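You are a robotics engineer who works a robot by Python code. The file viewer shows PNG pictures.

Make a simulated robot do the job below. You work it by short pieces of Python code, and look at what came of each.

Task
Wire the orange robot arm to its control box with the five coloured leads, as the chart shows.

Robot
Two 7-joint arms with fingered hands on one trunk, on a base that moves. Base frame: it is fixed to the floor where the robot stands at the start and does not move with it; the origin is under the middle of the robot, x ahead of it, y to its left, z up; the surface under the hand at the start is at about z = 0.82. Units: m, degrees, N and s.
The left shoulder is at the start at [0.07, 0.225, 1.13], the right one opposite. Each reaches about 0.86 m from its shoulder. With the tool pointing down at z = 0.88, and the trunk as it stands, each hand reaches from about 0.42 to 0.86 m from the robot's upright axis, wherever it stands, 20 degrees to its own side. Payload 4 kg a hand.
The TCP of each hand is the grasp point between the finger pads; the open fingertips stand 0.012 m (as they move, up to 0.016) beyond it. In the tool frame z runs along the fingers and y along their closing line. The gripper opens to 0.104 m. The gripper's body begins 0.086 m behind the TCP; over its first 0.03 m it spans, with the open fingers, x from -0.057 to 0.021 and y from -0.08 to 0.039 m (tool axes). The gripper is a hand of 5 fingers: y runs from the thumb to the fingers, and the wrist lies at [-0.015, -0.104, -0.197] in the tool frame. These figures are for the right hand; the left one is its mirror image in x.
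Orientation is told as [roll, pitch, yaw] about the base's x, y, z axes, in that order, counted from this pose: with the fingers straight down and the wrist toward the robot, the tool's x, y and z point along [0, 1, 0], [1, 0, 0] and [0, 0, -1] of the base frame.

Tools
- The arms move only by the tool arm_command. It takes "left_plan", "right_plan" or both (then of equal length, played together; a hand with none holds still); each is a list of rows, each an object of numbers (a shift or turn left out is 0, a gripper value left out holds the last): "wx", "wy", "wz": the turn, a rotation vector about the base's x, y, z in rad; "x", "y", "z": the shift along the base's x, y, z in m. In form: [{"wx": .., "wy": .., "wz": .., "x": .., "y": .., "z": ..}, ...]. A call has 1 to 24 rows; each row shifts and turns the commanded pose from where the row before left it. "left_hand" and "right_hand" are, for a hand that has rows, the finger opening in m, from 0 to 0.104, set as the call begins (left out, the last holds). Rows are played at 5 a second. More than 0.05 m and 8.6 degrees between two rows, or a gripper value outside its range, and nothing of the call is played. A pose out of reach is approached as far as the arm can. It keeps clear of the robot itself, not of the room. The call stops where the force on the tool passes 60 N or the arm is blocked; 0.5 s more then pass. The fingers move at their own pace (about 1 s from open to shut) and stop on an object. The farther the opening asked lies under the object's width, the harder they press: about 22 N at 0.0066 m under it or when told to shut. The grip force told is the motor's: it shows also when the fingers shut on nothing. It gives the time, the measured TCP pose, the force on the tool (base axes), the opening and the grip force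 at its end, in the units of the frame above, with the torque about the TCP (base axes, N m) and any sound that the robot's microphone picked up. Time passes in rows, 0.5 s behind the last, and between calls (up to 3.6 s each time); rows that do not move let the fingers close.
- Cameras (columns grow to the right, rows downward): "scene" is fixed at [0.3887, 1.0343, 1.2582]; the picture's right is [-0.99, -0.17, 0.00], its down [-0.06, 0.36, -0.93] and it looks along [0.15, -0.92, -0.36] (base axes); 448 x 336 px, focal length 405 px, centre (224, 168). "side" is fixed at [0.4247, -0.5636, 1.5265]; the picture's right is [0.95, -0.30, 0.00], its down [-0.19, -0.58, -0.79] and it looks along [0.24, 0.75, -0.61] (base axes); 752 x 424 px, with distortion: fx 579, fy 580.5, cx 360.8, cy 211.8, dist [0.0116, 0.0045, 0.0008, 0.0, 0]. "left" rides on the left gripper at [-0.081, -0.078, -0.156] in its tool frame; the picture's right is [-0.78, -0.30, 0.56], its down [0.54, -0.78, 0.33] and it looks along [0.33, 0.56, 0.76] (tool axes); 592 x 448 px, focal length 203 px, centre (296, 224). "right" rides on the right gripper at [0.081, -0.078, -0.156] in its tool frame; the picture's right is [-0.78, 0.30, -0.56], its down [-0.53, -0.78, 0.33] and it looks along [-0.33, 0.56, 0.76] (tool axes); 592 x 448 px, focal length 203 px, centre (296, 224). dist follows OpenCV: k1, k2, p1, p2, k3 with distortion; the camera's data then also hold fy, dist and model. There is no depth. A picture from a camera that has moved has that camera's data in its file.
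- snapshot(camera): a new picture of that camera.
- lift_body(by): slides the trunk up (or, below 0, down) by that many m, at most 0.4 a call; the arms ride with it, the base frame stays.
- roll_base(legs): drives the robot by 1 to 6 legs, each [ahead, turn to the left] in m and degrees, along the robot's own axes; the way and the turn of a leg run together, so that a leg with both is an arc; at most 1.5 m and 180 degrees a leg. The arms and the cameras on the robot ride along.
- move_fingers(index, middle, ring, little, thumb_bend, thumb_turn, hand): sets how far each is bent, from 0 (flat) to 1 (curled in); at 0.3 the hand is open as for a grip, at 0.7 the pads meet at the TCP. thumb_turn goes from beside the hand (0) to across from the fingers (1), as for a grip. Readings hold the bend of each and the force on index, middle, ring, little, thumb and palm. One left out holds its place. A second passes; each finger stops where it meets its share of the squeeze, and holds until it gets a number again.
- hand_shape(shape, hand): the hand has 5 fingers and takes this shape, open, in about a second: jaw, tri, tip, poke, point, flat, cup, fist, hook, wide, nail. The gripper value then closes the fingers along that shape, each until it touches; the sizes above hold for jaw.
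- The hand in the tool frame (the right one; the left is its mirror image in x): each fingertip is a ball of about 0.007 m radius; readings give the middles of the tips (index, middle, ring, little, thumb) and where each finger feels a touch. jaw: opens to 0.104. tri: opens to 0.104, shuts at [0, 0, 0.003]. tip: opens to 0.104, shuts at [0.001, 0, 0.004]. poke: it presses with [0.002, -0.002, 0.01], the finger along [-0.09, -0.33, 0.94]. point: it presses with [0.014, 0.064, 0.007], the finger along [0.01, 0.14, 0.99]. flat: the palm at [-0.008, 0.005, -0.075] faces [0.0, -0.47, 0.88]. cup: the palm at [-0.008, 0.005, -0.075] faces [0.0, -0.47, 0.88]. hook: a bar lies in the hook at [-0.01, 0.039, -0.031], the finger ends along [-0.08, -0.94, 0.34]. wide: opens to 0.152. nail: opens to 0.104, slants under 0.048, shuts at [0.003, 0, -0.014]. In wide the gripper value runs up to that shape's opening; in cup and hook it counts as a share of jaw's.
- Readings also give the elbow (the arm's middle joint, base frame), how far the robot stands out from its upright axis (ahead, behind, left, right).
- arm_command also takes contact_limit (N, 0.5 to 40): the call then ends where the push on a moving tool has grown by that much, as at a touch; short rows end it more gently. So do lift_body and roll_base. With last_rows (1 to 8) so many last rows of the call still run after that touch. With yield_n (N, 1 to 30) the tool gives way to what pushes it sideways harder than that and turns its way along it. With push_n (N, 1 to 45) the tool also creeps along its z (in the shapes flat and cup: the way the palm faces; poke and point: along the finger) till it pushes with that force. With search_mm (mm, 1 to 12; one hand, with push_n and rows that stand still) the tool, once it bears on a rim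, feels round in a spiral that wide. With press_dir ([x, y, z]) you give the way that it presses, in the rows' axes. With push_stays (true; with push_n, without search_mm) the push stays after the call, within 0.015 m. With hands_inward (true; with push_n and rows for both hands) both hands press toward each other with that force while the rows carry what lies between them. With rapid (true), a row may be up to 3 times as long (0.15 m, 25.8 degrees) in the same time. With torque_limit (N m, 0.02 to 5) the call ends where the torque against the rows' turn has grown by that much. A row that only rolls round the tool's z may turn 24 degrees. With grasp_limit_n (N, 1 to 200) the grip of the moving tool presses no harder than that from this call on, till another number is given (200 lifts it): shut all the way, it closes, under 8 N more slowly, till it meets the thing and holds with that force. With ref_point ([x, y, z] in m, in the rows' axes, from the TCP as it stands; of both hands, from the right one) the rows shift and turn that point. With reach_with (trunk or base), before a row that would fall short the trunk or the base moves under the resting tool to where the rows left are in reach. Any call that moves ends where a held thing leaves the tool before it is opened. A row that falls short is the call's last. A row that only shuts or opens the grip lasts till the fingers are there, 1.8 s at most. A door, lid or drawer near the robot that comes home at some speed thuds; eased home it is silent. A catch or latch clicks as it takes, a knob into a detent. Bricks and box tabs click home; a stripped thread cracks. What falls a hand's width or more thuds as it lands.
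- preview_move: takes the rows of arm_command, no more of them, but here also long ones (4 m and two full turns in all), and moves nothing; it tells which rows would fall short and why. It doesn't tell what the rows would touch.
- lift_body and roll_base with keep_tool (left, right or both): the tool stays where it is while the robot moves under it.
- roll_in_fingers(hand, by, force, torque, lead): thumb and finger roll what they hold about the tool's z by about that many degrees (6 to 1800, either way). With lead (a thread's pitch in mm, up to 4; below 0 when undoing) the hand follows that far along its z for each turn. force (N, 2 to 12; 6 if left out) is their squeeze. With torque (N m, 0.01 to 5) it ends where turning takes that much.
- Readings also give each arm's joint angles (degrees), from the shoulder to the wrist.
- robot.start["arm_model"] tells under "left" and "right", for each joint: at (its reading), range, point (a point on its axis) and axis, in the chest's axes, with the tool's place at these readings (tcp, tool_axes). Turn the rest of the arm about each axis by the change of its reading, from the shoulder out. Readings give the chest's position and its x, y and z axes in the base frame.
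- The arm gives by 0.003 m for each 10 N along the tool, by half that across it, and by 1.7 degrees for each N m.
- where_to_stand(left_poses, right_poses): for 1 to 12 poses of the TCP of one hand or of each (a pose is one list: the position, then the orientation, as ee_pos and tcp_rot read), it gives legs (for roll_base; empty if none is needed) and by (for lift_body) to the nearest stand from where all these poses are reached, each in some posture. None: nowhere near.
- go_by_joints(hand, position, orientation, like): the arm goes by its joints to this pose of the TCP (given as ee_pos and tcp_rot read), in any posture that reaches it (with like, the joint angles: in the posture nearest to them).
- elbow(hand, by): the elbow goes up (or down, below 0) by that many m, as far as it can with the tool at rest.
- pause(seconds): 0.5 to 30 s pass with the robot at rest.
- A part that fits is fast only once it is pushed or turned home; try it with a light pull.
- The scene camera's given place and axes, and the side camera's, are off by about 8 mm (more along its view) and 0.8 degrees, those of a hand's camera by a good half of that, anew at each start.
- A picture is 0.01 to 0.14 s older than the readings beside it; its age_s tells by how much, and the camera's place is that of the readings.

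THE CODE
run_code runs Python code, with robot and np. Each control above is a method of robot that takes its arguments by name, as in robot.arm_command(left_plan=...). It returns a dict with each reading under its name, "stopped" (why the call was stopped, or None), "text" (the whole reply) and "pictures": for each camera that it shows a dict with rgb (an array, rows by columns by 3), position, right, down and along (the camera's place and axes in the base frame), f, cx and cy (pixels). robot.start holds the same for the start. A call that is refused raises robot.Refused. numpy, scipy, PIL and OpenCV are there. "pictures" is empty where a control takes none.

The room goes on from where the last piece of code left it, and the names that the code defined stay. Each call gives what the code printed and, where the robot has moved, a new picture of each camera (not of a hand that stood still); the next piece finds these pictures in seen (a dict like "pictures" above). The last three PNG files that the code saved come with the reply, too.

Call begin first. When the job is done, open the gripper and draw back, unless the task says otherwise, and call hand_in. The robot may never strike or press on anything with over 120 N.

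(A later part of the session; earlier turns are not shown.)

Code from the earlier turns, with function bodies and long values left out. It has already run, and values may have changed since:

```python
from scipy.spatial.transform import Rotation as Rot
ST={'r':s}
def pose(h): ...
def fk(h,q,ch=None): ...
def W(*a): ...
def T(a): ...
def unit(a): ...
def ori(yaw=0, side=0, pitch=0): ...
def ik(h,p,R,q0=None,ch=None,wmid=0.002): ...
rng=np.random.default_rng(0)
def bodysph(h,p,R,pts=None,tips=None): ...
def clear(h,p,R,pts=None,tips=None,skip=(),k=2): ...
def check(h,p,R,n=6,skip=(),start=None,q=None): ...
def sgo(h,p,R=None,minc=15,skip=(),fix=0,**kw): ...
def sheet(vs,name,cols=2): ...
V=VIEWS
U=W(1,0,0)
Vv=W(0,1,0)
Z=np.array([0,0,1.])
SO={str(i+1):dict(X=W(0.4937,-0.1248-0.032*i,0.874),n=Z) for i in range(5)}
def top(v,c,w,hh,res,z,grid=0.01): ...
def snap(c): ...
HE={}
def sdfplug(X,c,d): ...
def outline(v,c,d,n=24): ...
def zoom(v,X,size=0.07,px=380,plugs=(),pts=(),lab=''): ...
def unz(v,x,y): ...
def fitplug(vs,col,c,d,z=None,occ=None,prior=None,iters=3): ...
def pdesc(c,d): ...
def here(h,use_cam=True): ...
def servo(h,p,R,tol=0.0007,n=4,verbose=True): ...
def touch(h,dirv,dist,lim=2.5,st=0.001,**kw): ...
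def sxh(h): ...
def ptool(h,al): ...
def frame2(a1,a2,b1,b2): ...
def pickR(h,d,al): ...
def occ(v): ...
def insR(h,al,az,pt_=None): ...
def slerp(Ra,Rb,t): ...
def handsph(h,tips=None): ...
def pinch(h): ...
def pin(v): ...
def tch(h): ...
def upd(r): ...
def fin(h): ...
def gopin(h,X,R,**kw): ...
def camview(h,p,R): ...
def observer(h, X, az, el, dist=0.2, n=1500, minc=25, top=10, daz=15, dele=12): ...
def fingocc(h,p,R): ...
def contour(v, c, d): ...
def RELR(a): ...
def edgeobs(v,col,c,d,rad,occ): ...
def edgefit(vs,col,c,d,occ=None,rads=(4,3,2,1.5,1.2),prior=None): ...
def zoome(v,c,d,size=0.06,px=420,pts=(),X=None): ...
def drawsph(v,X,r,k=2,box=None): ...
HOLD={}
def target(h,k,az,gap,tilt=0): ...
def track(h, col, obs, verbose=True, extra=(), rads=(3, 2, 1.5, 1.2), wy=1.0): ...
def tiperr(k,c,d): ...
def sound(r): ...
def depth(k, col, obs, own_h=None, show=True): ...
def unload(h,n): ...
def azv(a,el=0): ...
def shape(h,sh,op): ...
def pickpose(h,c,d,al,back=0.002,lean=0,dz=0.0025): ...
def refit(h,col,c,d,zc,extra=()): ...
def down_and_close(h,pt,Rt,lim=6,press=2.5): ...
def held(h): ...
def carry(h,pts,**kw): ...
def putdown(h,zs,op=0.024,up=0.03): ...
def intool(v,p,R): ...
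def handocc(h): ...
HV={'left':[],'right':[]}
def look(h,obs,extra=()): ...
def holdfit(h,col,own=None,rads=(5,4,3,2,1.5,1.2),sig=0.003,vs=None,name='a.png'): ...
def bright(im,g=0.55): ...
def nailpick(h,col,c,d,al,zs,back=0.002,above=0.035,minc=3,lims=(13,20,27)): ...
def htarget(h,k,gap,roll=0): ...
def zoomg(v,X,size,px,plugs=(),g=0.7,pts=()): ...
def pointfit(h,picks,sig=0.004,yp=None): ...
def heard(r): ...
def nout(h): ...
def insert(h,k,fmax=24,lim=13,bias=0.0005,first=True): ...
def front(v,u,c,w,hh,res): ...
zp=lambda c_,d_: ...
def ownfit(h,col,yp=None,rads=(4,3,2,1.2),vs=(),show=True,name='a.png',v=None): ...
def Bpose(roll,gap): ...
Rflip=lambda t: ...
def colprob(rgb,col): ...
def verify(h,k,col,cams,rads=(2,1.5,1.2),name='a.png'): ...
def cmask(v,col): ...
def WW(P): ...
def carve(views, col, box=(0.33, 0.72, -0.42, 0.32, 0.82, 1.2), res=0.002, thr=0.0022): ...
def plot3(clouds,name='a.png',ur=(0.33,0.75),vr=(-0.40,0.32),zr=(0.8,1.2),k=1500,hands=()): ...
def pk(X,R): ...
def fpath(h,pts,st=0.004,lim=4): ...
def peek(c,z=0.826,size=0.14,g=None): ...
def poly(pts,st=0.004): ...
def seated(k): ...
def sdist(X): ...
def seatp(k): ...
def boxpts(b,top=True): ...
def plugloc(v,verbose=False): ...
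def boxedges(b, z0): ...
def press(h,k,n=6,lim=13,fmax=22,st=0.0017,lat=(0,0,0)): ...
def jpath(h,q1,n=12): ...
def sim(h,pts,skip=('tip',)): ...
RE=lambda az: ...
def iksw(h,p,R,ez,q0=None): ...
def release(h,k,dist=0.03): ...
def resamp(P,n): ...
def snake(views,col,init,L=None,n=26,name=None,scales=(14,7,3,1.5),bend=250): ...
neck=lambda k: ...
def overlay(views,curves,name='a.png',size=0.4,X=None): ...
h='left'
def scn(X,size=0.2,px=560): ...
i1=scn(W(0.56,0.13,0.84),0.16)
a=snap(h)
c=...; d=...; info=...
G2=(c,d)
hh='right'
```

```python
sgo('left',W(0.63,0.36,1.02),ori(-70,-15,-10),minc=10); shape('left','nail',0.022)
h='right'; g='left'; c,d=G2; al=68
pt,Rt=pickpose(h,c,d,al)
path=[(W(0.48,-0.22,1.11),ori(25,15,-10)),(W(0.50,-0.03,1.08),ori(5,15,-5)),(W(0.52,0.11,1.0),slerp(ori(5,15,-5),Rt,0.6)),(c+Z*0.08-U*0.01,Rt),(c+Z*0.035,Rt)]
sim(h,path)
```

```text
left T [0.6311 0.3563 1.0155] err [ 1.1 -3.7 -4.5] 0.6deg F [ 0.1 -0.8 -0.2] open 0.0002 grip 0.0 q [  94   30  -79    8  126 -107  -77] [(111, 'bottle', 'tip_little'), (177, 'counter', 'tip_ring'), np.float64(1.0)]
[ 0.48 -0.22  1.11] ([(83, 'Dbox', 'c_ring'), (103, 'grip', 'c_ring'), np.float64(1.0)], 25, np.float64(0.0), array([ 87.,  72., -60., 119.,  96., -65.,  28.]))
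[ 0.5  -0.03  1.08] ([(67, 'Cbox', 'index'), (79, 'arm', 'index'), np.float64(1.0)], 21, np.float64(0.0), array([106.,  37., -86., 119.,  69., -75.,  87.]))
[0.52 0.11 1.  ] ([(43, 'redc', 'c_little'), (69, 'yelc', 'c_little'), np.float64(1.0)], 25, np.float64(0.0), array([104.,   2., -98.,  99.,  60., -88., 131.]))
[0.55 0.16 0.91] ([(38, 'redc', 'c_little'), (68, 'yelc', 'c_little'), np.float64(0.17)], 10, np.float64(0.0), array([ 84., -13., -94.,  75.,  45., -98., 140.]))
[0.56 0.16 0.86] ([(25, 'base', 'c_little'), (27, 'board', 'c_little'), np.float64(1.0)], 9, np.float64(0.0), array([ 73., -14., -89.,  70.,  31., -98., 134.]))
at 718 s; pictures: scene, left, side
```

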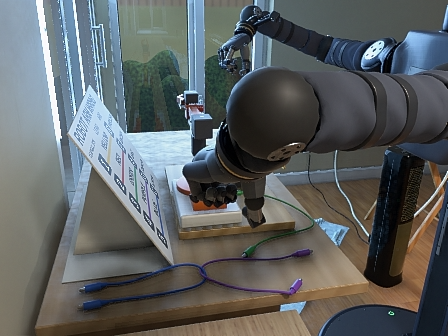

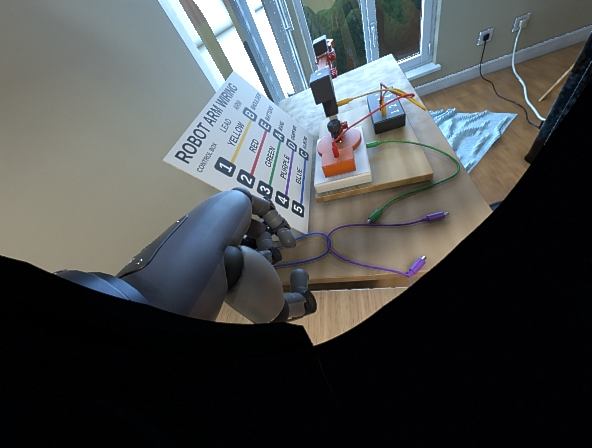

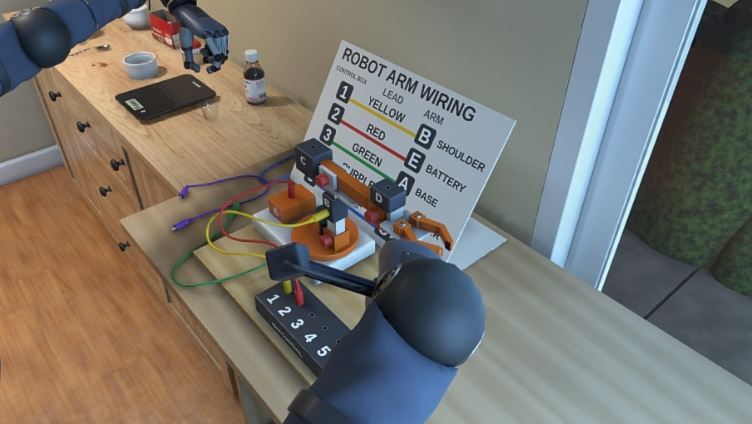

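```python
sgo('left',W(0.53,0.40,1.04),ori(-50,-15,-10),minc=10)
for X,R in path[:-1]: gopin(h,X,R,minc=0,step=0.03)
fin(h)
nailpick(h,'green',c,d,al,0.82,above=0.03,lims=(10,14),minc=-10)
```

```text
left T [0.5286 0.4005 1.0393] err [-1.4  0.5 -0.7] 0.5deg F [ 0.8 -0.7 -0.5] open 0.0226 grip 0.1 q [ 91  72 -76  74 130 -81 -43] [(122, 'bottle', 'c_little'), (194, 'counter', 'tip_thumb'), np.float64(0.17)]
right T [ 0.4802 -0.2167  1.0955] err [-2.2  0.7 -0. ] 0.2deg F [ 0.7 -0.3 -0.4] open 0.0209 grip 0.1 q [ 63  62 -29 119  88 -80  29] [(83, 'Dbox', 'c_ring'), (103, 'grip', 'c_ring'), np.float64(1.0)]
right T [ 0.5024 -0.0278  1.067 ] err [0.5 0.6 1.7] 0.3deg F [-0.6  0.4  0.1] open 0.0209 grip 0.1 q [ 78  28 -54 119  55 -99  74] [(67, 'Cbox', 'index'), (79, 'arm', 'index'), np.float64(1.0)]
right T [0.5249 0.1104 0.9835] err [ 2.5 -1.3 -1.9] 0.3deg F [-0.5  0.7 -0.3] open 0.0209 grip 0.1 q [  86    2  -82   99   43 -102  120] [(43, 'redc', 'c_little'), (69, 'yelc', 'c_little'), np.float64(1.0)]
right T [0.5474 0.1657 0.8901] err [-2.   1.9 -0.7] 0.0deg F [-0.1  0.1 -0.2] open 0.0209 grip 0.1 q [  81  -13  -90   75   40 -101  137] [(36, 'redc', 'c_little'), (68, 'yelc', 'c_little'), np.float64(0.17)]
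t 726.8 right open 0.0209 grip 0.1 ff [0.0, 0.0, 0.0, 0.1, 0.0, 0.1] tips [[1.9, 18.3, -13.3], [2.3, -18.6, -15.6]] F [-0.1  0.1 -0.2] touch None
right T [0.5575 0.1604 0.8443] err [-0.5 -1.9  1. ] 0.1deg F [-0.1 -0.8  0.5] open 0.0209 grip 0.1 q [ 77 -13 -94  72  38 -96 138] [(24, 'board', 'c_little'), (25, 'base', 'c_little'), np.float64(1.0)]
right T [0.5586 0.163  0.8284] err [ 0.6  0.7 -0.9] 0.1deg F [ 1.1  0.2 -0.2] open 0.0209 grip 0.1 q [ 73 -14 -93  70  33 -95 137] [(13, 'board', 'c_little'), (20, 'table', 'index'), np.float64(1.0)]
refit c [0.5581 0.1633 0.826 ] d [ 0.754  0.657 -0.   ] az 41.1 el -0.0 moved [1.5 1.3 0.7] n [54, 3] med 0.14 tipsd 0.30mm angsd 0.7 bias [-0.35 -0.49] lm 10
servo right left over mm [-0.2  0.4 -0.4] deg 0.1 lm 7
STOPPED: stopped in row 12 (right hand): the force on the tool changed by as much as was asked; the commanded pose now lies on the row's line, as far along as 
t 732.5 right open 0.0207 grip 0.2 ff [0.1, 0.1, 0.0, 0.1, 0.5, 0.0] tips [[1.9, 18.3, -13.3], [2.2, -18.0, -14.7]] F [-0.2  0.2  1.1] touch [None, None, None, None, [-2.0, -20.7, -6.8]]
pinch z over target mm [ 0.3 -0.2  0.4]
t 734.9 right open 0.0059 grip 6.6 ff [6.5, 0.1, 0.1, 0.0, 6.4, 0.1] tips [[3.7, 9.2, -14.0], [2.7, -12.1, -14.6]] F [ 1.5 -0.8  3.4] touch [[2.9, 5.1, -13.2], None, None, None, [1.5, -5.7, -12.9]]
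t 735.9 right open 0.0048 grip 6.0 ff [4.9, 0.1, 0.0, 0.1, 4.7, 0.0] tips [[4.1, 8.2, -12.9], [2.2, -12.5, -15.1]] F [ 0.7 -0.7  0.1] touch [[3.8, 5.1, -13.4], None, None, None, [2.1, -8.2, -12.3]]
t 737.9 right open 0.0037 grip 6.4 ff [6.6, 0.0, 0.0, 0.0, 5.6, 0.1] tips [[4.1, 8.2, -12.9], [2.8, -12.8, -15.5]] F [-0.1  0.1 -0.1] touch [[4.5, 1.9, -11.1], None, None, None, [2.6, -7.9, -12.2]]
hold [  3.5  -0.8 -11.7] [ 0.926 -0.001  0.376]
at 738 s; pictures: scene, right, left, side, a.png
```

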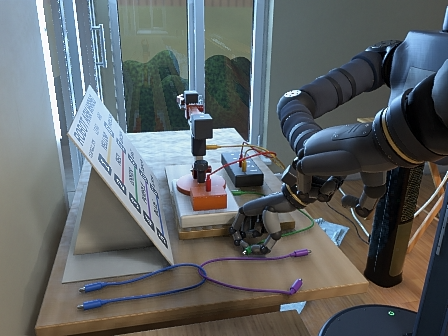

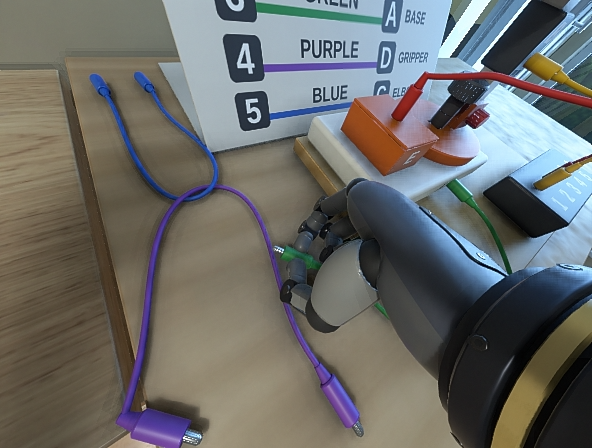

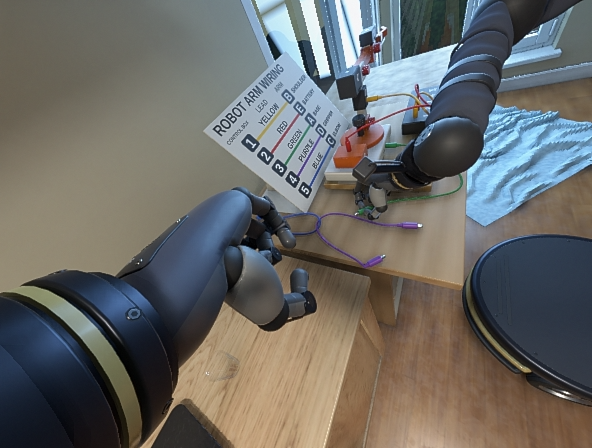

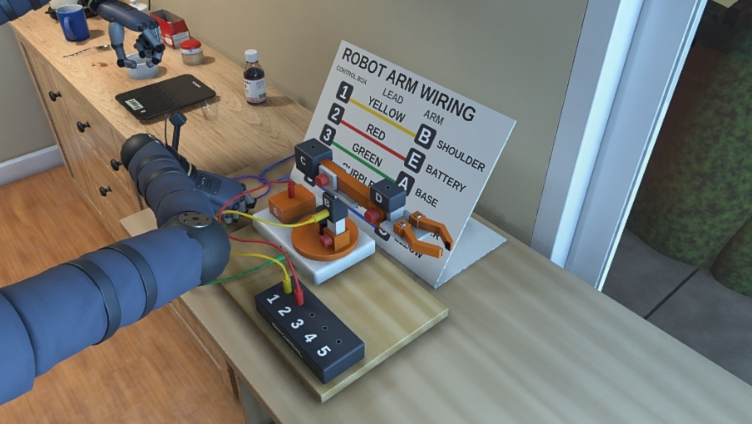

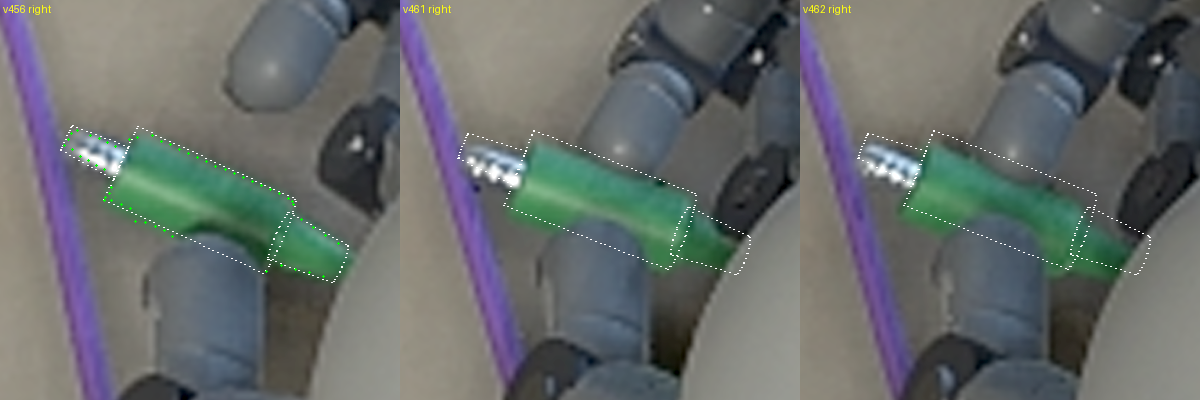

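```python
HOLD[h]=(np.array([0.0038,-0.002,-0.0105]),unit([0.926,0,0.376]))
R0_=pose(h)[1]; R3=lambda az:target(h,'3',az,0)[1]
Rm=R3(-20)
path=[(W(0.55,0.165,0.89),None),(W(0.50,0.15,0.96),slerp(R0_,Rm,0.3)),(W(0.45,0.08,1.01),slerp(R0_,Rm,0.5)),(W(0.43,-0.02,1.02),slerp(R0_,R3(10),0.6)),(W(0.44,-0.11,1.0),slerp(R0_,R3(25),0.78)),(W(0.465,-0.19,0.96),slerp(R0_,R3(35),0.9)),(W(0.49,-0.2,0.93),R3(33))]
sim(h,path)
```

```text
[0.55 0.16 0.89] ([(15, 'board', 'c_little'), (20, 'table', 'index'), np.float64(0.17)], 7, np.float64(0.0), array([  80.,  -16.,  -93.,   70.,   41., -100.,  140.]))
[0.5  0.15 0.96] ([(54, 'base', 'c_ring'), (61, 'E', 'c_ring'), np.float64(0.17)], 6, np.float64(0.0), array([ 102.,  -17., -106.,   87.,   52., -103.,  120.]))
[0.45 0.08 1.01] ([(72, 'redc', 'c_little'), (79, 'yelc', 'c_little'), np.float64(0.33)], 7, np.float64(0.0), array([ 121.,  -11., -111.,  113.,   58.,  -99.,  111.]))
[ 0.43 -0.02  1.02] ([(54, 'yelc', 'thumb'), (56, 'redc', 'thumb'), np.float64(0.5)], 0, np.float64(3.7), array([ 124.,   11., -125.,  144.,   22.,  -94.,  104.]))
[ 0.44 -0.11  1.  ] ([(60, 'yelc', 'index'), (61, 'redc', 'index'), np.float64(0.17)], 0, np.float64(30.3), array([ 112.,   66., -133.,  144.,  -31.,  -34.,   64.]))
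[ 0.46 -0.19  0.96] ([(60, 'plug2', 'index'), (60, 'redc', 'index'), np.float64(1.0)], 1, np.float64(0.0), array([ 24.,  78., -38., 123., -32.,  25.,  36.]))
[ 0.49 -0.2   0.93] ([(26, 'plug2', 'index'), (26, 'redc', 'index'), np.float64(1.0)], 23, np.float64(0.0), array([ 33.,  71., -44., 112., -42.,  40.,  31.]))
at 738 s; pictures: none, as the robot has not moved
```

```python
def Rpe(h,ph,e,dt=None):
    dt=HOLD[h][1] if dt is None else dt; a=azv(ph,0); s,c_=np.sin(np.radians(e)),np.cos(np.radians(e))
    return frame2(dt,np.array([0,0,1.]),a*c_-Z*s,-Z*c_-a*s)
print(np.degrees(Rot.from_matrix(Rpe(h,213,90)@R3(33).T).magnitude()))
path=[(W(0.55,0.165,0.89),None),(W(0.50,0.15,0.96),Rpe(h,65,10)),(W(0.45,0.08,1.0),Rpe(h,95,10)),(W(0.435,-0.02,1.01),Rpe(h,125,15)),(W(0.43,-0.11,1.0),Rpe(h,160,20)),(W(0.44,-0.2,0.98),Rpe(h,195,40)),(W(0.47,-0.22,0.95),Rpe(h,212,70)),(W(0.49,-0.2,0.93),Rpe(h,213,90))]
sim(h,path)
```

```text
3.2426997229034993e-15
[0.55 0.16 0.89] ([(15, 'board', 'c_little'), (20, 'table', 'index'), np.float64(0.17)], 7, np.float64(0.0), array([  80.,  -16.,  -93.,   70.,   41., -100.,  140.]))
[0.5  0.15 0.96] ([(51, 'base', 'c_ring'), (60, 'E', 'index'), np.float64(0.17)], 9, np.float64(0.0), array([ 102.,   -8., -100.,   89.,   65.,  -90.,  127.]))
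[0.45 0.08 1.  ] ([(37, 'redc', 'c_little'), (49, 'yelc', 'c_little'), np.float64(0.67)], 19, np.float64(0.0), array([104.,  15., -94., 116.,  63., -78., 105.]))
[ 0.44 -0.02  1.01] ([(34, 'redc', 'index'), (39, 'yelc', 'index'), np.float64(0.67)], 19, np.float64(0.0), array([ 95.,  39., -83., 125.,  73., -69.,  58.]))
[ 0.43 -0.11  1.  ] ([(38, 'yelc', 'index'), (41, 'redc', 'index'), np.float64(0.17)], 19, np.float64(0.0), array([ 82.,  54., -70., 121.,  97., -67.,  -4.]))
[ 0.44 -0.2   0.98] ([(64, 'yelc', 'index'), (74, 'redc', 'index'), np.float64(0.17)], 24, np.float64(0.0), array([ 68.,  66., -58., 117., 110., -71., -64.]))
[ 0.47 -0.22  0.95] ([(61, 'plug2', 'index'), (61, 'redc', 'index'), np.float64(1.0)], 27, np.float64(0.0), array([  25.,   58.,  -15.,  114.,  108.,  -71., -107.]))
[ 0.49 -0.2   0.93] ([(26, 'plug2', 'index'), (26, 'redc', 'index'), np.float64(1.0)], 30, np.float64(0.0), array([  11.,   41.,   -0.,  112.,  103.,  -70., -128.]))
at 738 s; pictures: none, as the robot has not moved
```

```python
ok=carry(h,path[:5],minc=0)
```

```text
right T [0.5541 0.1675 0.8743] err [ 1.2  0.9 -1.1] 0.2deg F [-0.4  0.7 -0.5] open 0.004 grip 7.1 q [  76  -15  -88   70   34 -103  137] [(15, 'board', 'c_little'), (20, 'table', 'index'), np.float64(0.17)]
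right T [0.4998 0.1485 0.9454] err [-1.1 -1.8  0.3] 0.2deg F [ 0.3 -0.2 -0.5] open 0.0039 grip 6.3 q [  90   -7  -88   90   52 -101  121] [(51, 'base', 'c_ring'), (60, 'E', 'c_ring'), np.float64(0.17)]
right T [0.4515 0.0818 0.9869] err [0.9 1.1 1.8] 0.2deg F [-0.1  0.4 -0.1] open 0.0039 grip 6.6 q [ 92  14 -83 116  56 -89  99] [(37, 'redc', 'c_little'), (49, 'yelc', 'c_little'), np.float64(0.67)]
right T [ 0.4328 -0.0198  0.9945] err [-3.1  0.4 -0.6] 0.2deg F [-0.1  0.3 -0.1] open 0.0039 grip 6.2 q [ 90  39 -79 126  70 -72  57] [(34, 'redc', 'index'), (36, 'yelc', 'index'), np.float64(0.83)]
right T [ 0.4354 -0.1105  0.9856] err [ 3.3 -0.4  0.4] 0.2deg F [ 0.2 -0.3  0.7] open 0.0039 grip 6.9 q [ 85  55 -75 120  98 -64  -5] [(38, 'yelc', 'index'), (41, 'redc', 'index'), np.float64(0.17)]
t 748.4 right open 0.0039 grip 6.9 ff [6.6, 0.0, 0.0, 0.1, 5.8, 0.1] tips [[4.1, 8.2, -12.9], [2.0, -12.9, -15.4]] F [ 0.2 -0.3  0.7] touch [[2.2, 3.4, -9.5], None, None, None, [3.9, -7.7, -12.2]]
at 748 s; pictures: scene, right, side
```

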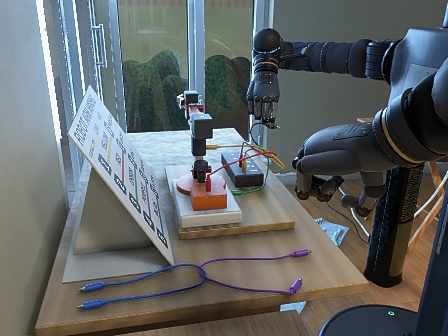

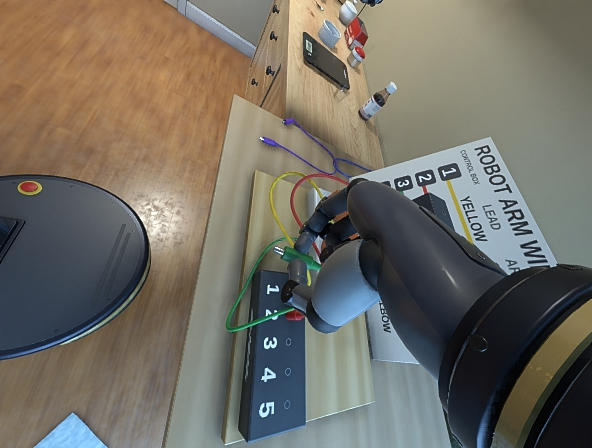

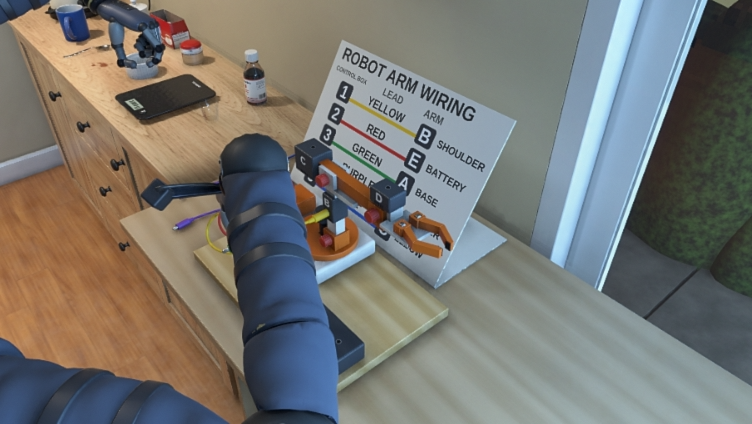

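```python
sgo('left',W(0.50,0.12,1.06),ori(-45,-15,0),minc=10)
ok=carry(h,path[5:7],minc=0)
vv=[snap(x) for x in('left','side','right')]
sheet([zoom(v,W(0.47,-0.17,0.92),0.3,560) for v in vv],'a.png',3)
```

```text
left T [0.5005 0.1191 1.0606] err [ 0.5 -0.9  0.6] 0.3deg F [ 0.3 -1.4  0.6] open 0.0226 grip 0.1 q [ 99  53 -81 106 106 -65  14] [(122, 'Cbox', 'index'), (124, 'redc', 'index'), np.float64(1.0)]
right T [ 0.4475 -0.1985  0.9671] err [ 1.  -1.   0.3] 0.5deg F [-0.3 -0.3  0.1] open 0.0039 grip 6.6 q [ 77  67 -70 116 113 -67 -66] [(64, 'yelc', 'index'), (75, 'redc', 'index'), np.float64(0.17)]
right T [ 0.4793 -0.2118  0.9418] err [-1.   1.  -0.2] 0.5deg F [-0.4 -0.  -0.4] open 0.0039 grip 6.5 q [  59   76  -64  114  128  -50 -120] [(61, 'plug2', 'index'), (61, 'redc', 'index'), np.float64(1.0)]
t 754.5 right open 0.0039 grip 6.5 ff [6.7, 0.1, 0.0, 0.1, 6.3, 0.1] tips [[4.1, 8.2, -12.9], [3.3, -12.5, -15.1]] F [-0.4 -0.  -0.4] touch [[0.5, 3.4, -10.0], None, None, None, [1.9, -7.7, -11.9]]
at 754 s; pictures: scene, right, left, side, a.png
```

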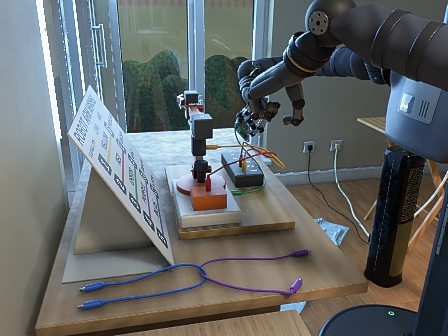

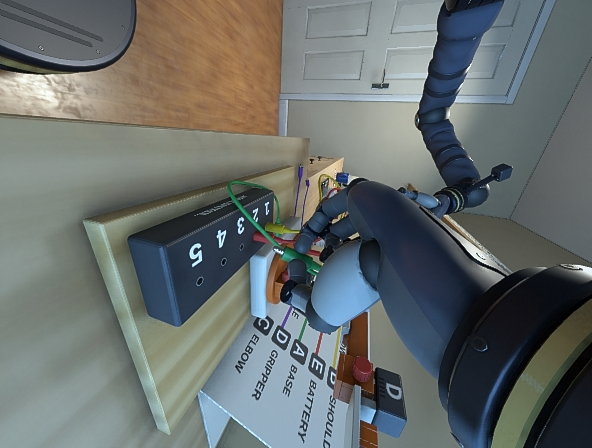

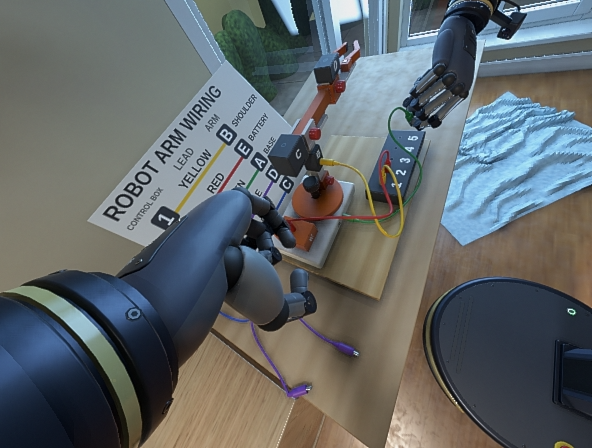

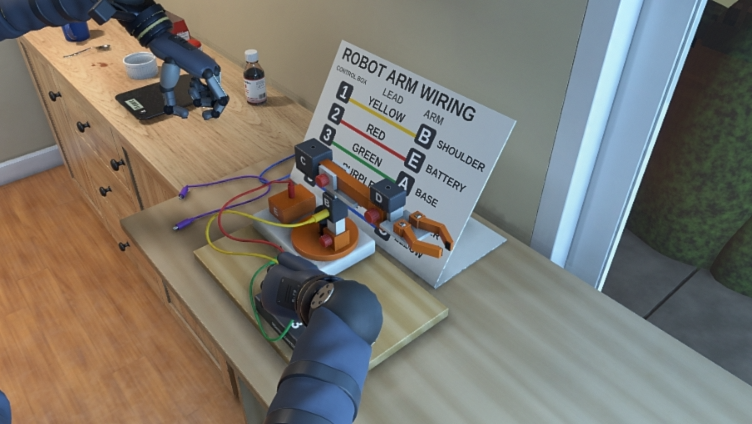

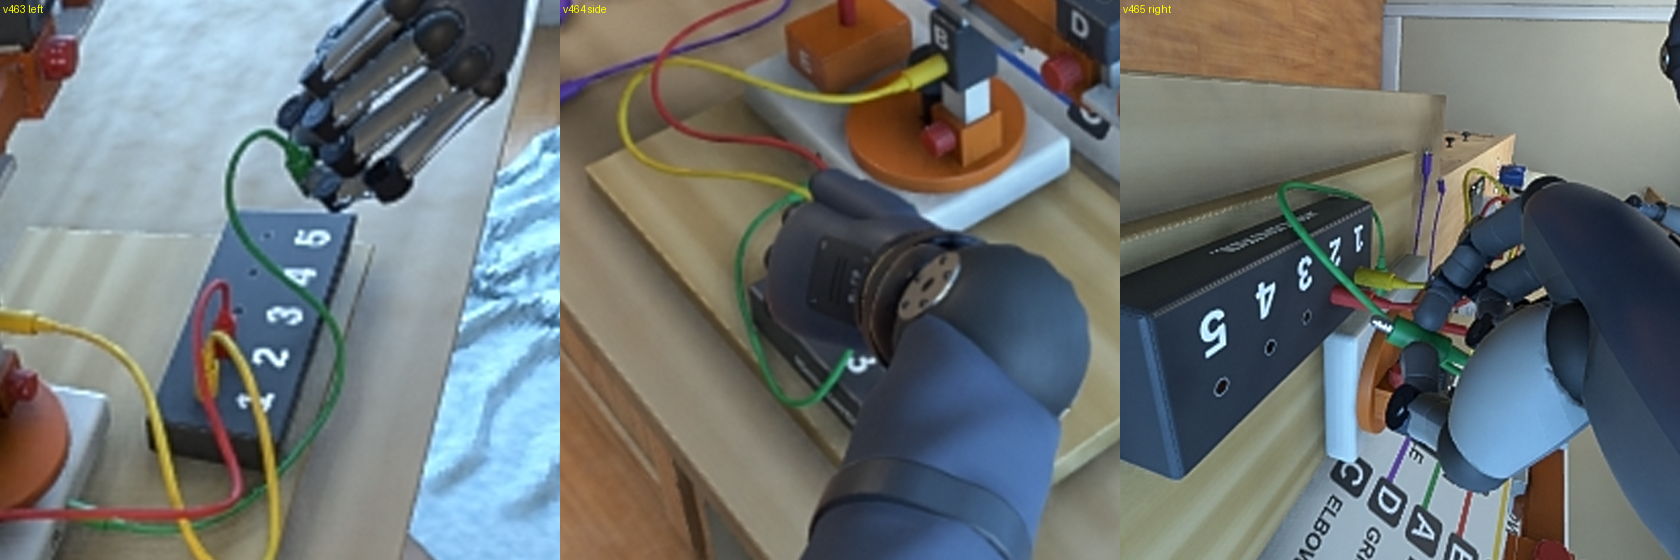

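```python
ok=carry(h,[(W(0.48,-0.27,0.95),Rpe(h,213,90)),(W(0.485,-0.275,0.915),Rpe(h,213,90))],minc=0)
vv=[snap(x) for x in('left','side','right')]
sheet([zoom(v,W(0.47,-0.19,0.91),0.3,560) for v in vv],'a.png',3)
```

```text
right T [ 0.492  -0.2605  0.947 ] err [0.2 1.  0.2] 0.4deg F [-0.1 -0.2  0.3] open 0.0039 grip 6.5 q [  44   83  -58  108  157  -47 -165] [(65, 'plug2', 'index'), (65, 'redc', 'index'), np.float64(0.17)]
right T [ 0.497  -0.2675  0.9121] err [ 0.1 -1.1  0.3] 0.3deg F [-0.3  0.4 -0.2] open 0.0039 grip 6.4 q [  41   81  -59  104  158  -47 -171] [(33, 'cbox', 'index'), (55, 'table', 'cam'), np.float64(1.0)]
t 757.1 right open 0.0039 grip 6.4 ff [6.7, 0.1, 0.0, 0.1, 6.3, 0.1] tips [[4.1, 8.2, -12.9], [3.3, -12.5, -15.1]] F [-0.3  0.4 -0.2] touch [[2.4, 3.1, -9.6], None, None, None, [2.4, -8.6, -12.1]]
at 757 s; pictures: scene, right, side, a.png
```

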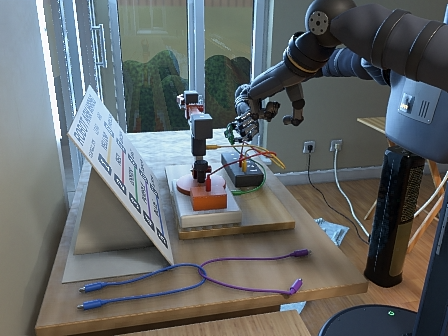

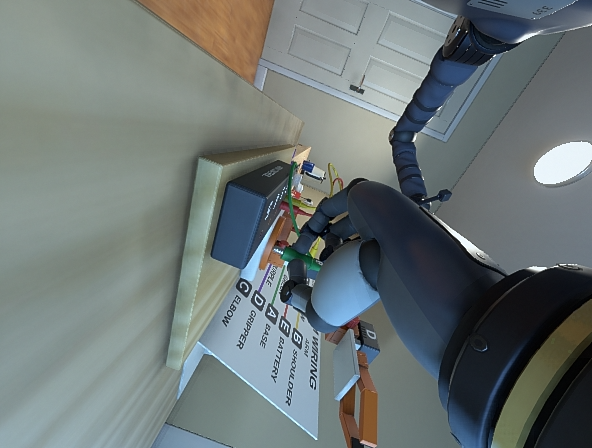

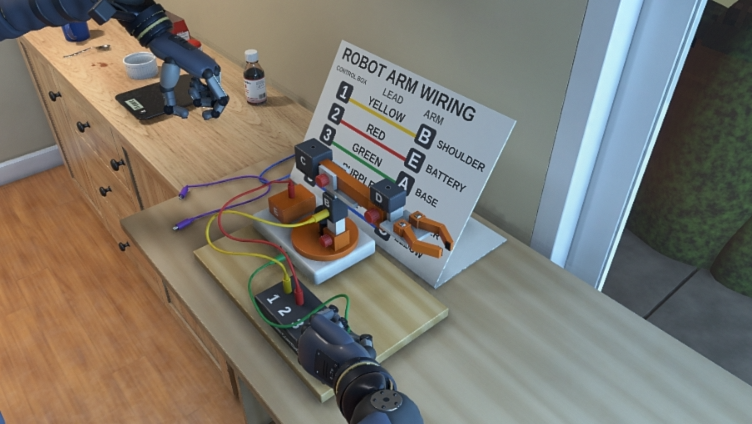

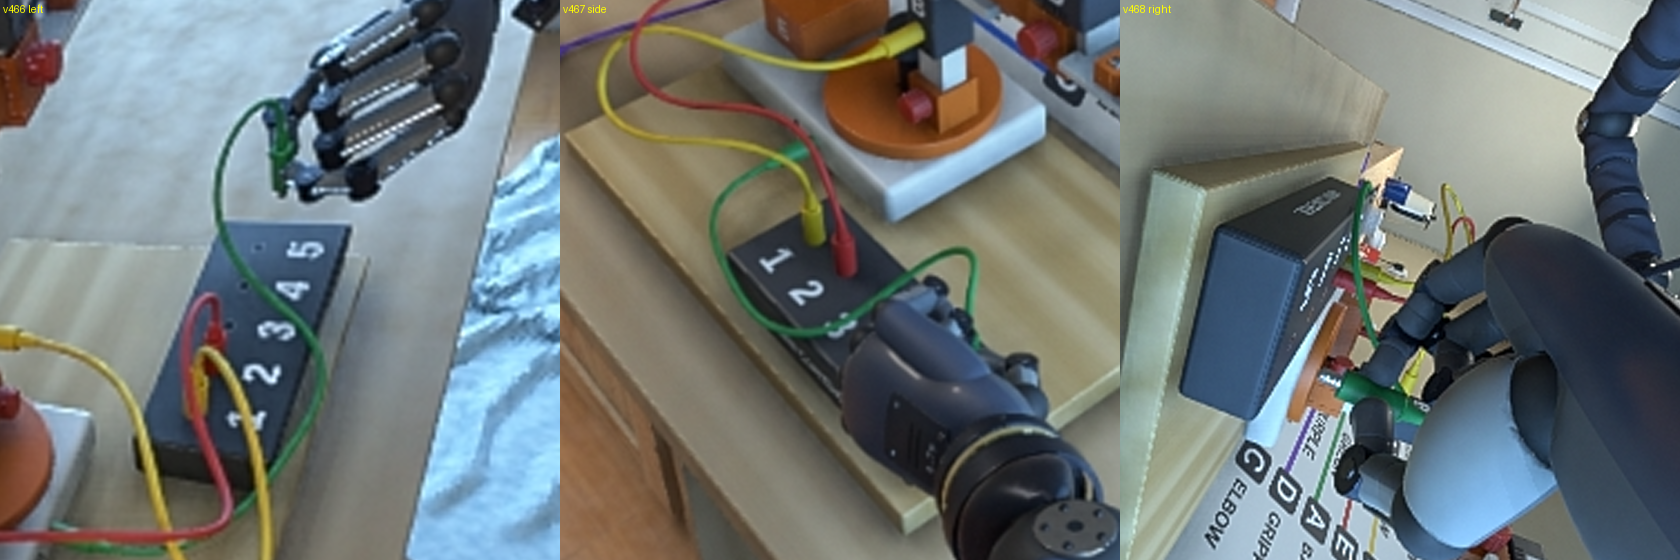

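```python
r=upd(robot.elbow(hand=h,by=-0.10)); print(r['stopped'],T(np.array(r['right_elbow'])),r['right_joint angles'])
pi,Ri=target(h,'3',35,0.012)
ok=carry(h,[(pi+Ri@pinch(h)-Vv*0.03,Ri),(pi+Ri@pinch(h),Ri)],minc=0,step=0.008)
nh=verify(h,'3','green',('side',g),rads=(3,2,1.5,1.2))
sheet([zoom(v,W(0.48,-0.18,0.90),0.22,560) for v in V[-3:]],'b.png',3)
```

```text
None [ 0.1026 -0.5195  0.9823] [5.3, 63.3, -7.7, 104.3, 130.1, -59.3, -149.8]
right T [ 0.5013 -0.2091  0.908 ] err [-0.8  1.6  0.5] 0.5deg F [-0.1  0.2 -0.1] open 0.004 grip 6.3 q [  12   58  -16  108  123  -56 -144] [(29, 'cbox', 'index'), (35, 'plug2', 'index'), np.float64(1.0)]
right T [ 0.5039 -0.1788  0.906 ] err [ 1.9  1.9 -1.5] 0.3deg F [ 0.4  0.6 -0.3] open 0.004 grip 6.2 q [  16   56  -20  110  118  -54 -139] [(12, 'plug2', 'index'), (14, 'redc', 'index'), np.float64(1.0)]
t 761.9 right open 0.004 grip 6.2 ff [6.4, 0.0, 0.0, 0.0, 5.9, 0.1] tips [[4.4, 6.9, -12.5], [3.3, -12.5, -15.1]] F [ 0.4  0.6 -0.3] touch [[1.6, 2.2, -9.9], None, None, None, [1.8, -8.0, -12.1]]
by hand: tip rel socket 3 [ 1.4 -0.3 10.3] tilt 0.1 [ 0.001 -0.001 -1.   ]
by sight: tip rel socket 3 [-0.9 -4.  11.1] tilt 11.3 [-0.141 -0.137 -0.981]
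n [9, 46, 51] med 0.21 tipsd 0.76mm angsd 1.5 bias [-0.4   0.01 -0.31] lm [17, 14, 10]
at 762 s; pictures: scene, right, side, a.png, b.png
```

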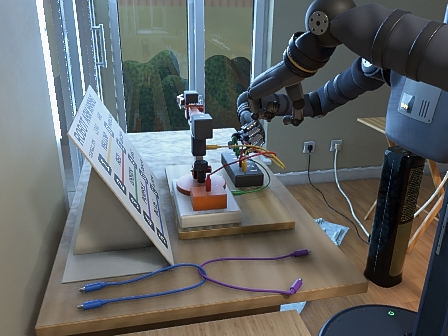

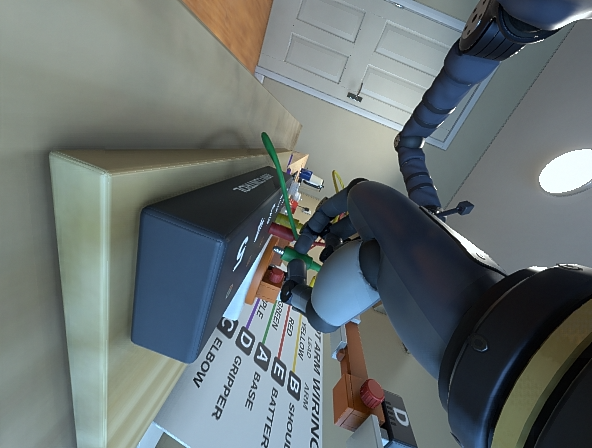

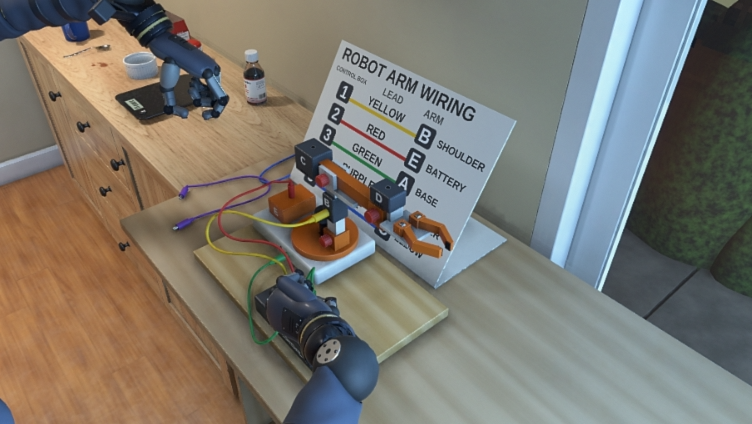

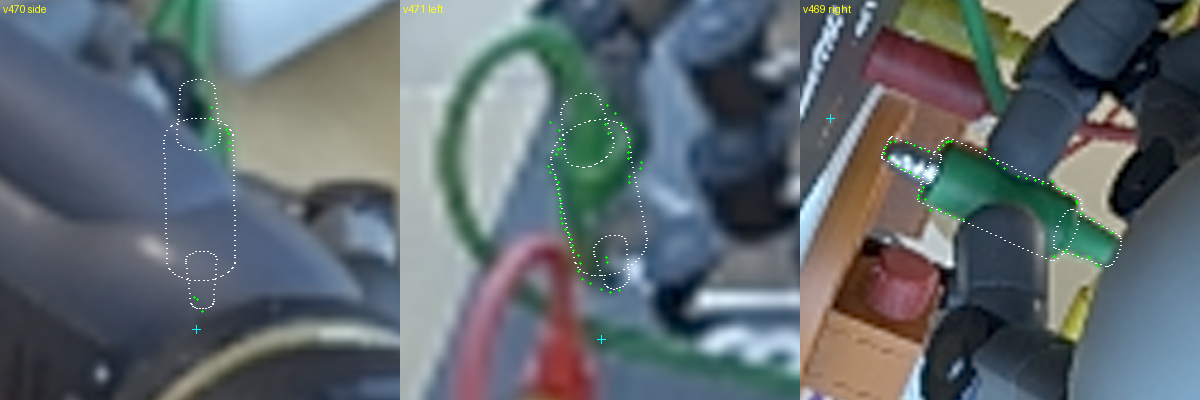

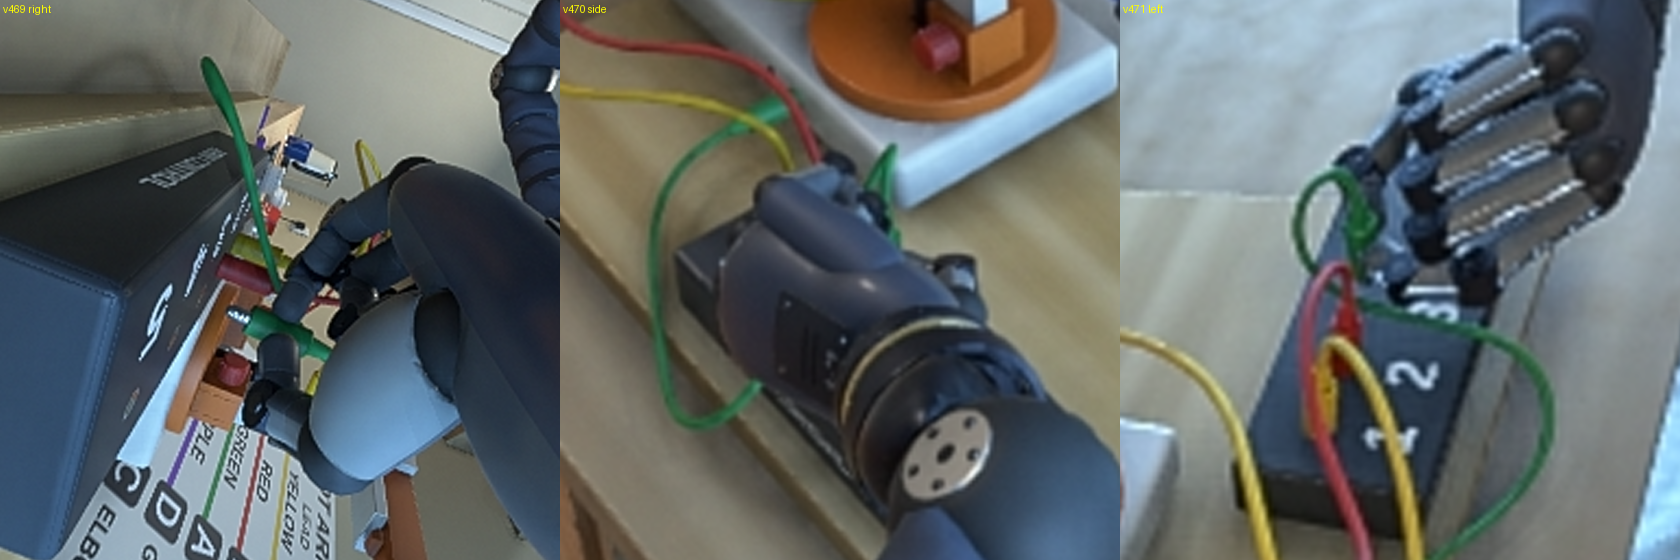

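```python
o=observer(g,SO['3']['X']+Z*0.025,72,45,dist=0.19,daz=16,dele=12,n=3000,minc=20)
if o:
    sgo(g,*o,minc=12)
    HV[h]=[]; own=look(h,g,()); HOLD[h]=nh; holdfit(h,'green',own,rads=(3,2,1.5,1.2))
```

```text
no observer pose 1
at 762 s; pictures: none, as the robot has not moved
```

```python
def observer2(h,X,az,el,dist=(0.16,0.27),daz=16,dele=12,n=4000,minc=20,tries=40,show=3):
    sx=sxh(h); cand=[]; Rnow=pose(h)[1]; o_='left' if h=='right' else 'right'
    Xo,ro,no=bodysph(o_,*pose(o_),fk(o_,ST['r'][o_+'_joint angles'])[2]); hc,hr,hn=handsph(h); t,Rm=HE[h]
    for i in range(n):
        a_=az+rng.uniform(-daz,daz); e_=el+rng.uniform(-dele,dele); dd=rng.uniform(*dist); dv=-azv(a_,e_); Cp=X-dd*dv
        x=rng.uniform(35,220); y=rng.uniform(60,390); rc=unit([-sx*x,y-224,203.3])
        Rc=Rot.from_rotvec(dv*rng.uniform(-np.pi,np.pi)).as_matrix()@Rot.align_vectors([dv],[rc])[0].as_matrix()
        R=Rc@Rm.T; ang=np.degrees(Rot.from_matrix(R@Rnow.T).magnitude())
        if ang>125: continue
        p=Cp-R@t; Xs=hc@R.T+p; wr=T(Xs[0])
        if np.hypot(wr[0],wr[1])<0.29: continue
        c=min((d-hr).min() for d in sdist(Xs).values()); c=min(c,(np.linalg.norm(Xs[:,None]-Xo[None],axis=2)-ro-hr[:,None]).min()-0.015)*1000
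        if c<minc: continue
        cand.append((ang*0.1+dd*200+abs(a_-az)*0.3+abs(e_-el)*0.3-min(c,50)*0.2,p,R,(x,y),a_,e_,dd,ang))
    cand.sort(key=lambda c:c[0])
    for sc,p,R,uv,a_,e_,dd,ang in cand[:tries]:
        q,e,mg,pts=ik(h,p,R)
        if e>1 or mg<12 or abs(q[5])>100: continue
        ck=check(h,p,R,n=6)
        if ck[0][0][0]<min(minc,15) or ck[2]>1 or ck[1]<5: continue
        print('obs',T(p),np.round(uv),'az el d',round(a_),round(e_),round(dd,3),'turn',round(ang),ck); return p,R
    print('no observer pose',len(cand)); return None
o=observer2(g,SO['3']['X']+Z*0.025,72,45)
```

```text
obs [ 0.3703 -0.1627  0.9633] [ 76. 108.] az el d 73 57 0.19 turn 117 ([(15, 'yelc', 'c_ring'), (18, 'redc', 'c_ring'), np.float64(0.67)], 38, np.float64(0.0), array([ 77.,  15., -81.,  96., 112., -68., 133.]))
at 762 s; pictures: none, as the robot has not moved
```

```python
o=observer2(g,SO['3']['X']+Z*0.025,76,45,dist=(0.23,0.31),daz=12,dele=14,minc=35,n=8000)
```

```text
obs [ 0.3657 -0.1132  1.0182] [89. 68.] az el d 76 49 0.241 turn 120 ([(30, 'yelc', 'index'), (39, 'redc', 'index'), np.float64(0.67)], 33, np.float64(0.0), array([ 71.,  23., -70.,  99., 122., -73., 126.]))
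at 762 s; pictures: none, as the robot has not moved
```

```python
sgo(g,*o,minc=15,step=0.025)
HV[h]=[]; own=look(h,g,()); HOLD[h]=nh; holdfit(h,'green',own,rads=(3,2,1.5,1.2))
sheet([zoomg(v,SO['3']['X']+Z*0.02,0.09,560,pts=[SO['3']['X']]) for v in V[-2:]],'b.png',2)
```

```text
left T [ 0.3654 -0.1138  1.019 ] err [-0.3 -0.6  0.8] 0.4deg F [ 0.5 -0.5 -0.7] open 0.0226 grip 0.0 q [ 91  25 -95  99 144 -60 111] [(30, 'yelc', 'index'), (39, 'redc', 'index'), np.float64(0.67)]
lm 11 [1]
hold [ 2.8 -2.2 -8.8] [ 0.977 -0.025  0.211] alpha 77.8 tip moved [-0.7  0.9  2.1] n [35, 46] med 0.20 tipsd 0.59mm angsd 1.5 bias [-0.13 -0.25]
at 766 s; pictures: scene, left, side, a.png, b.png
```

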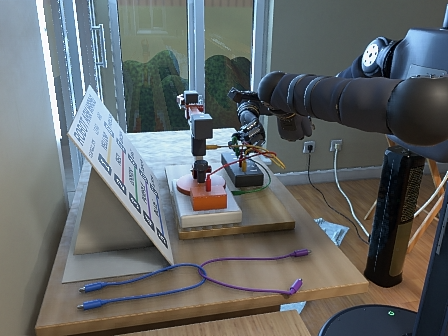

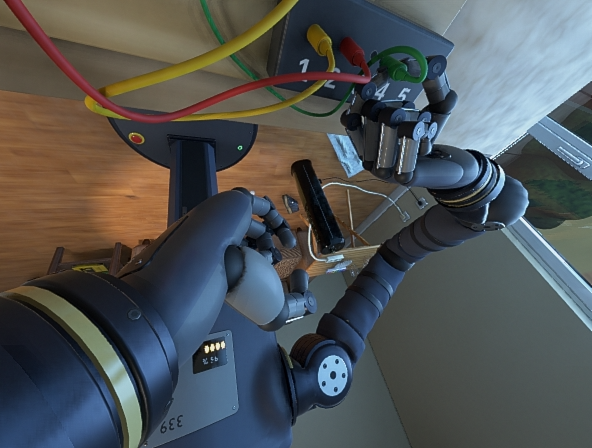

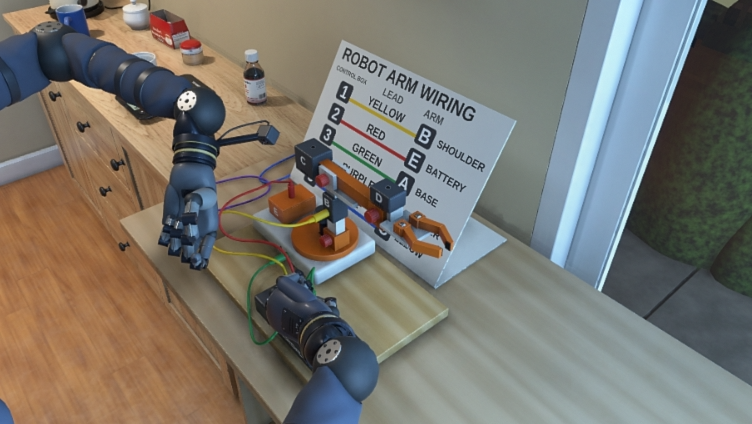

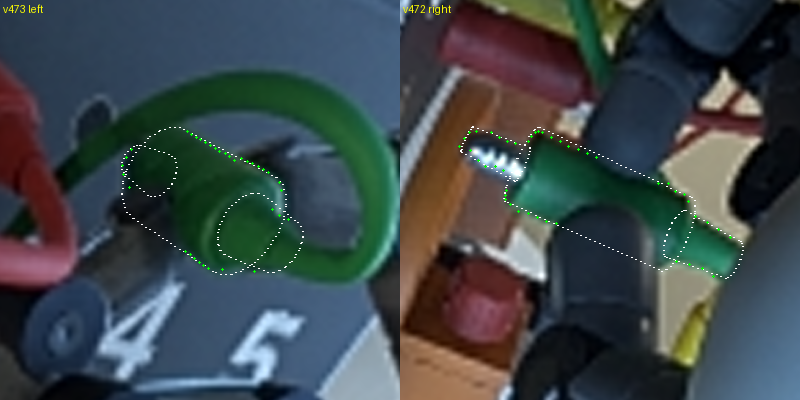

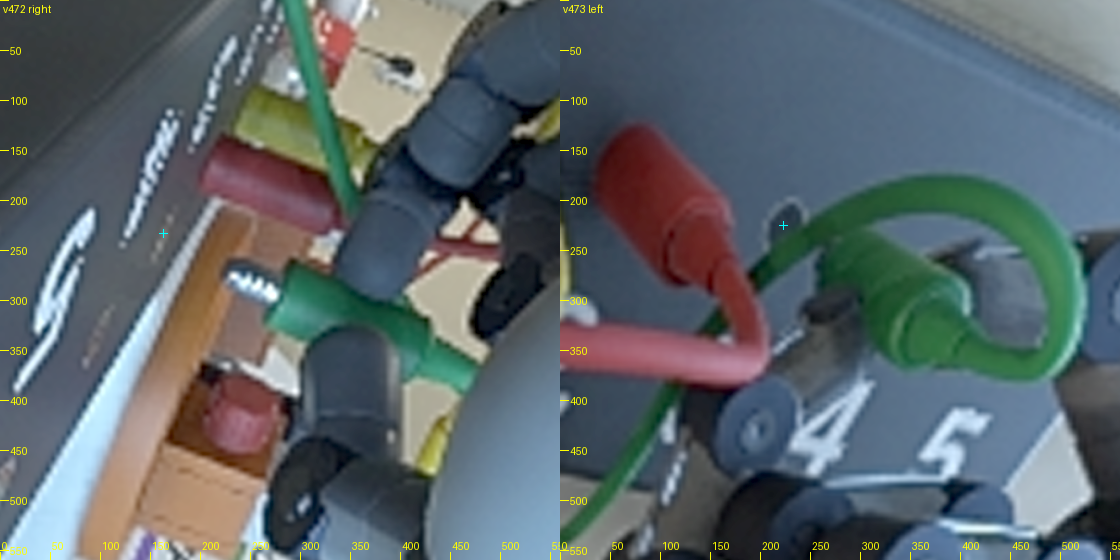

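```python
for tl in(-6,-4,0,4,6):
    p,R=target(h,'3',35,-0.012,tilt=tl); q,e,mg,pts=ik(h,p,R); print(tl,round(mg),clear(h,p,R,pts,tips=0.008,k=3,skip=('tip',)),T(R@HOLD[h][1]).round(3))
```

```text
-6 18 [(-22, 'table', 'cam'), (1, 'cbox', 'thumb'), (16, 'plug2', 'index')] [ 0.086  0.059 -0.995]
-4 19 [(-16, 'table', 'cam'), (3, 'cbox', 'thumb'), (16, 'plug2', 'index')] [ 0.057  0.04  -0.998]
0 22 [(-5, 'table', 'cam'), (4, 'cbox', 'index'), (14, 'plug2', 'index')] [-0. -0. -1.]
4 25 [(5, 'cbox', 'index'), (7, 'table', 'cam'), (12, 'plug2', 'index')] [-0.057 -0.04  -0.998]
6 28 [(5, 'cbox', 'index'), (12, 'plug2', 'index'), (13, 'table', 'cam')] [-0.086 -0.06  -0.995]
at 766 s; pictures: none, as the robot has not moved
```

```python
pi,Ri=target(h,'3',35,0.003,tilt=7); servo(h,pi,Ri,n=4,tol=0.0006)
nh=verify(h,'3','green',(g,),rads=(2,1.5,1.2))
sheet([zoomg(v,SO['3']['X']+Z*0.012,0.06,560,pts=[SO['3']['X']]) for v in V[-2:]],'b.png',2)
```

```text
servo right left over mm [ 0.5 -0.   0.1] deg 0.4 lm 10
by hand: tip rel socket 3 [-0.6 -0.1  2.9] tilt 7.4 [-0.105 -0.074 -0.992]
by sight: tip rel socket 3 [-1.2 -1.5  2.9] tilt 9.0 [-0.117 -0.105 -0.988]
n [38, 48] med 0.23 tipsd 0.64mm angsd 1.4 bias [-0.04 -0.35] lm [0, 10]
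at 767 s; pictures: scene, right, side, a.png, b.png
```

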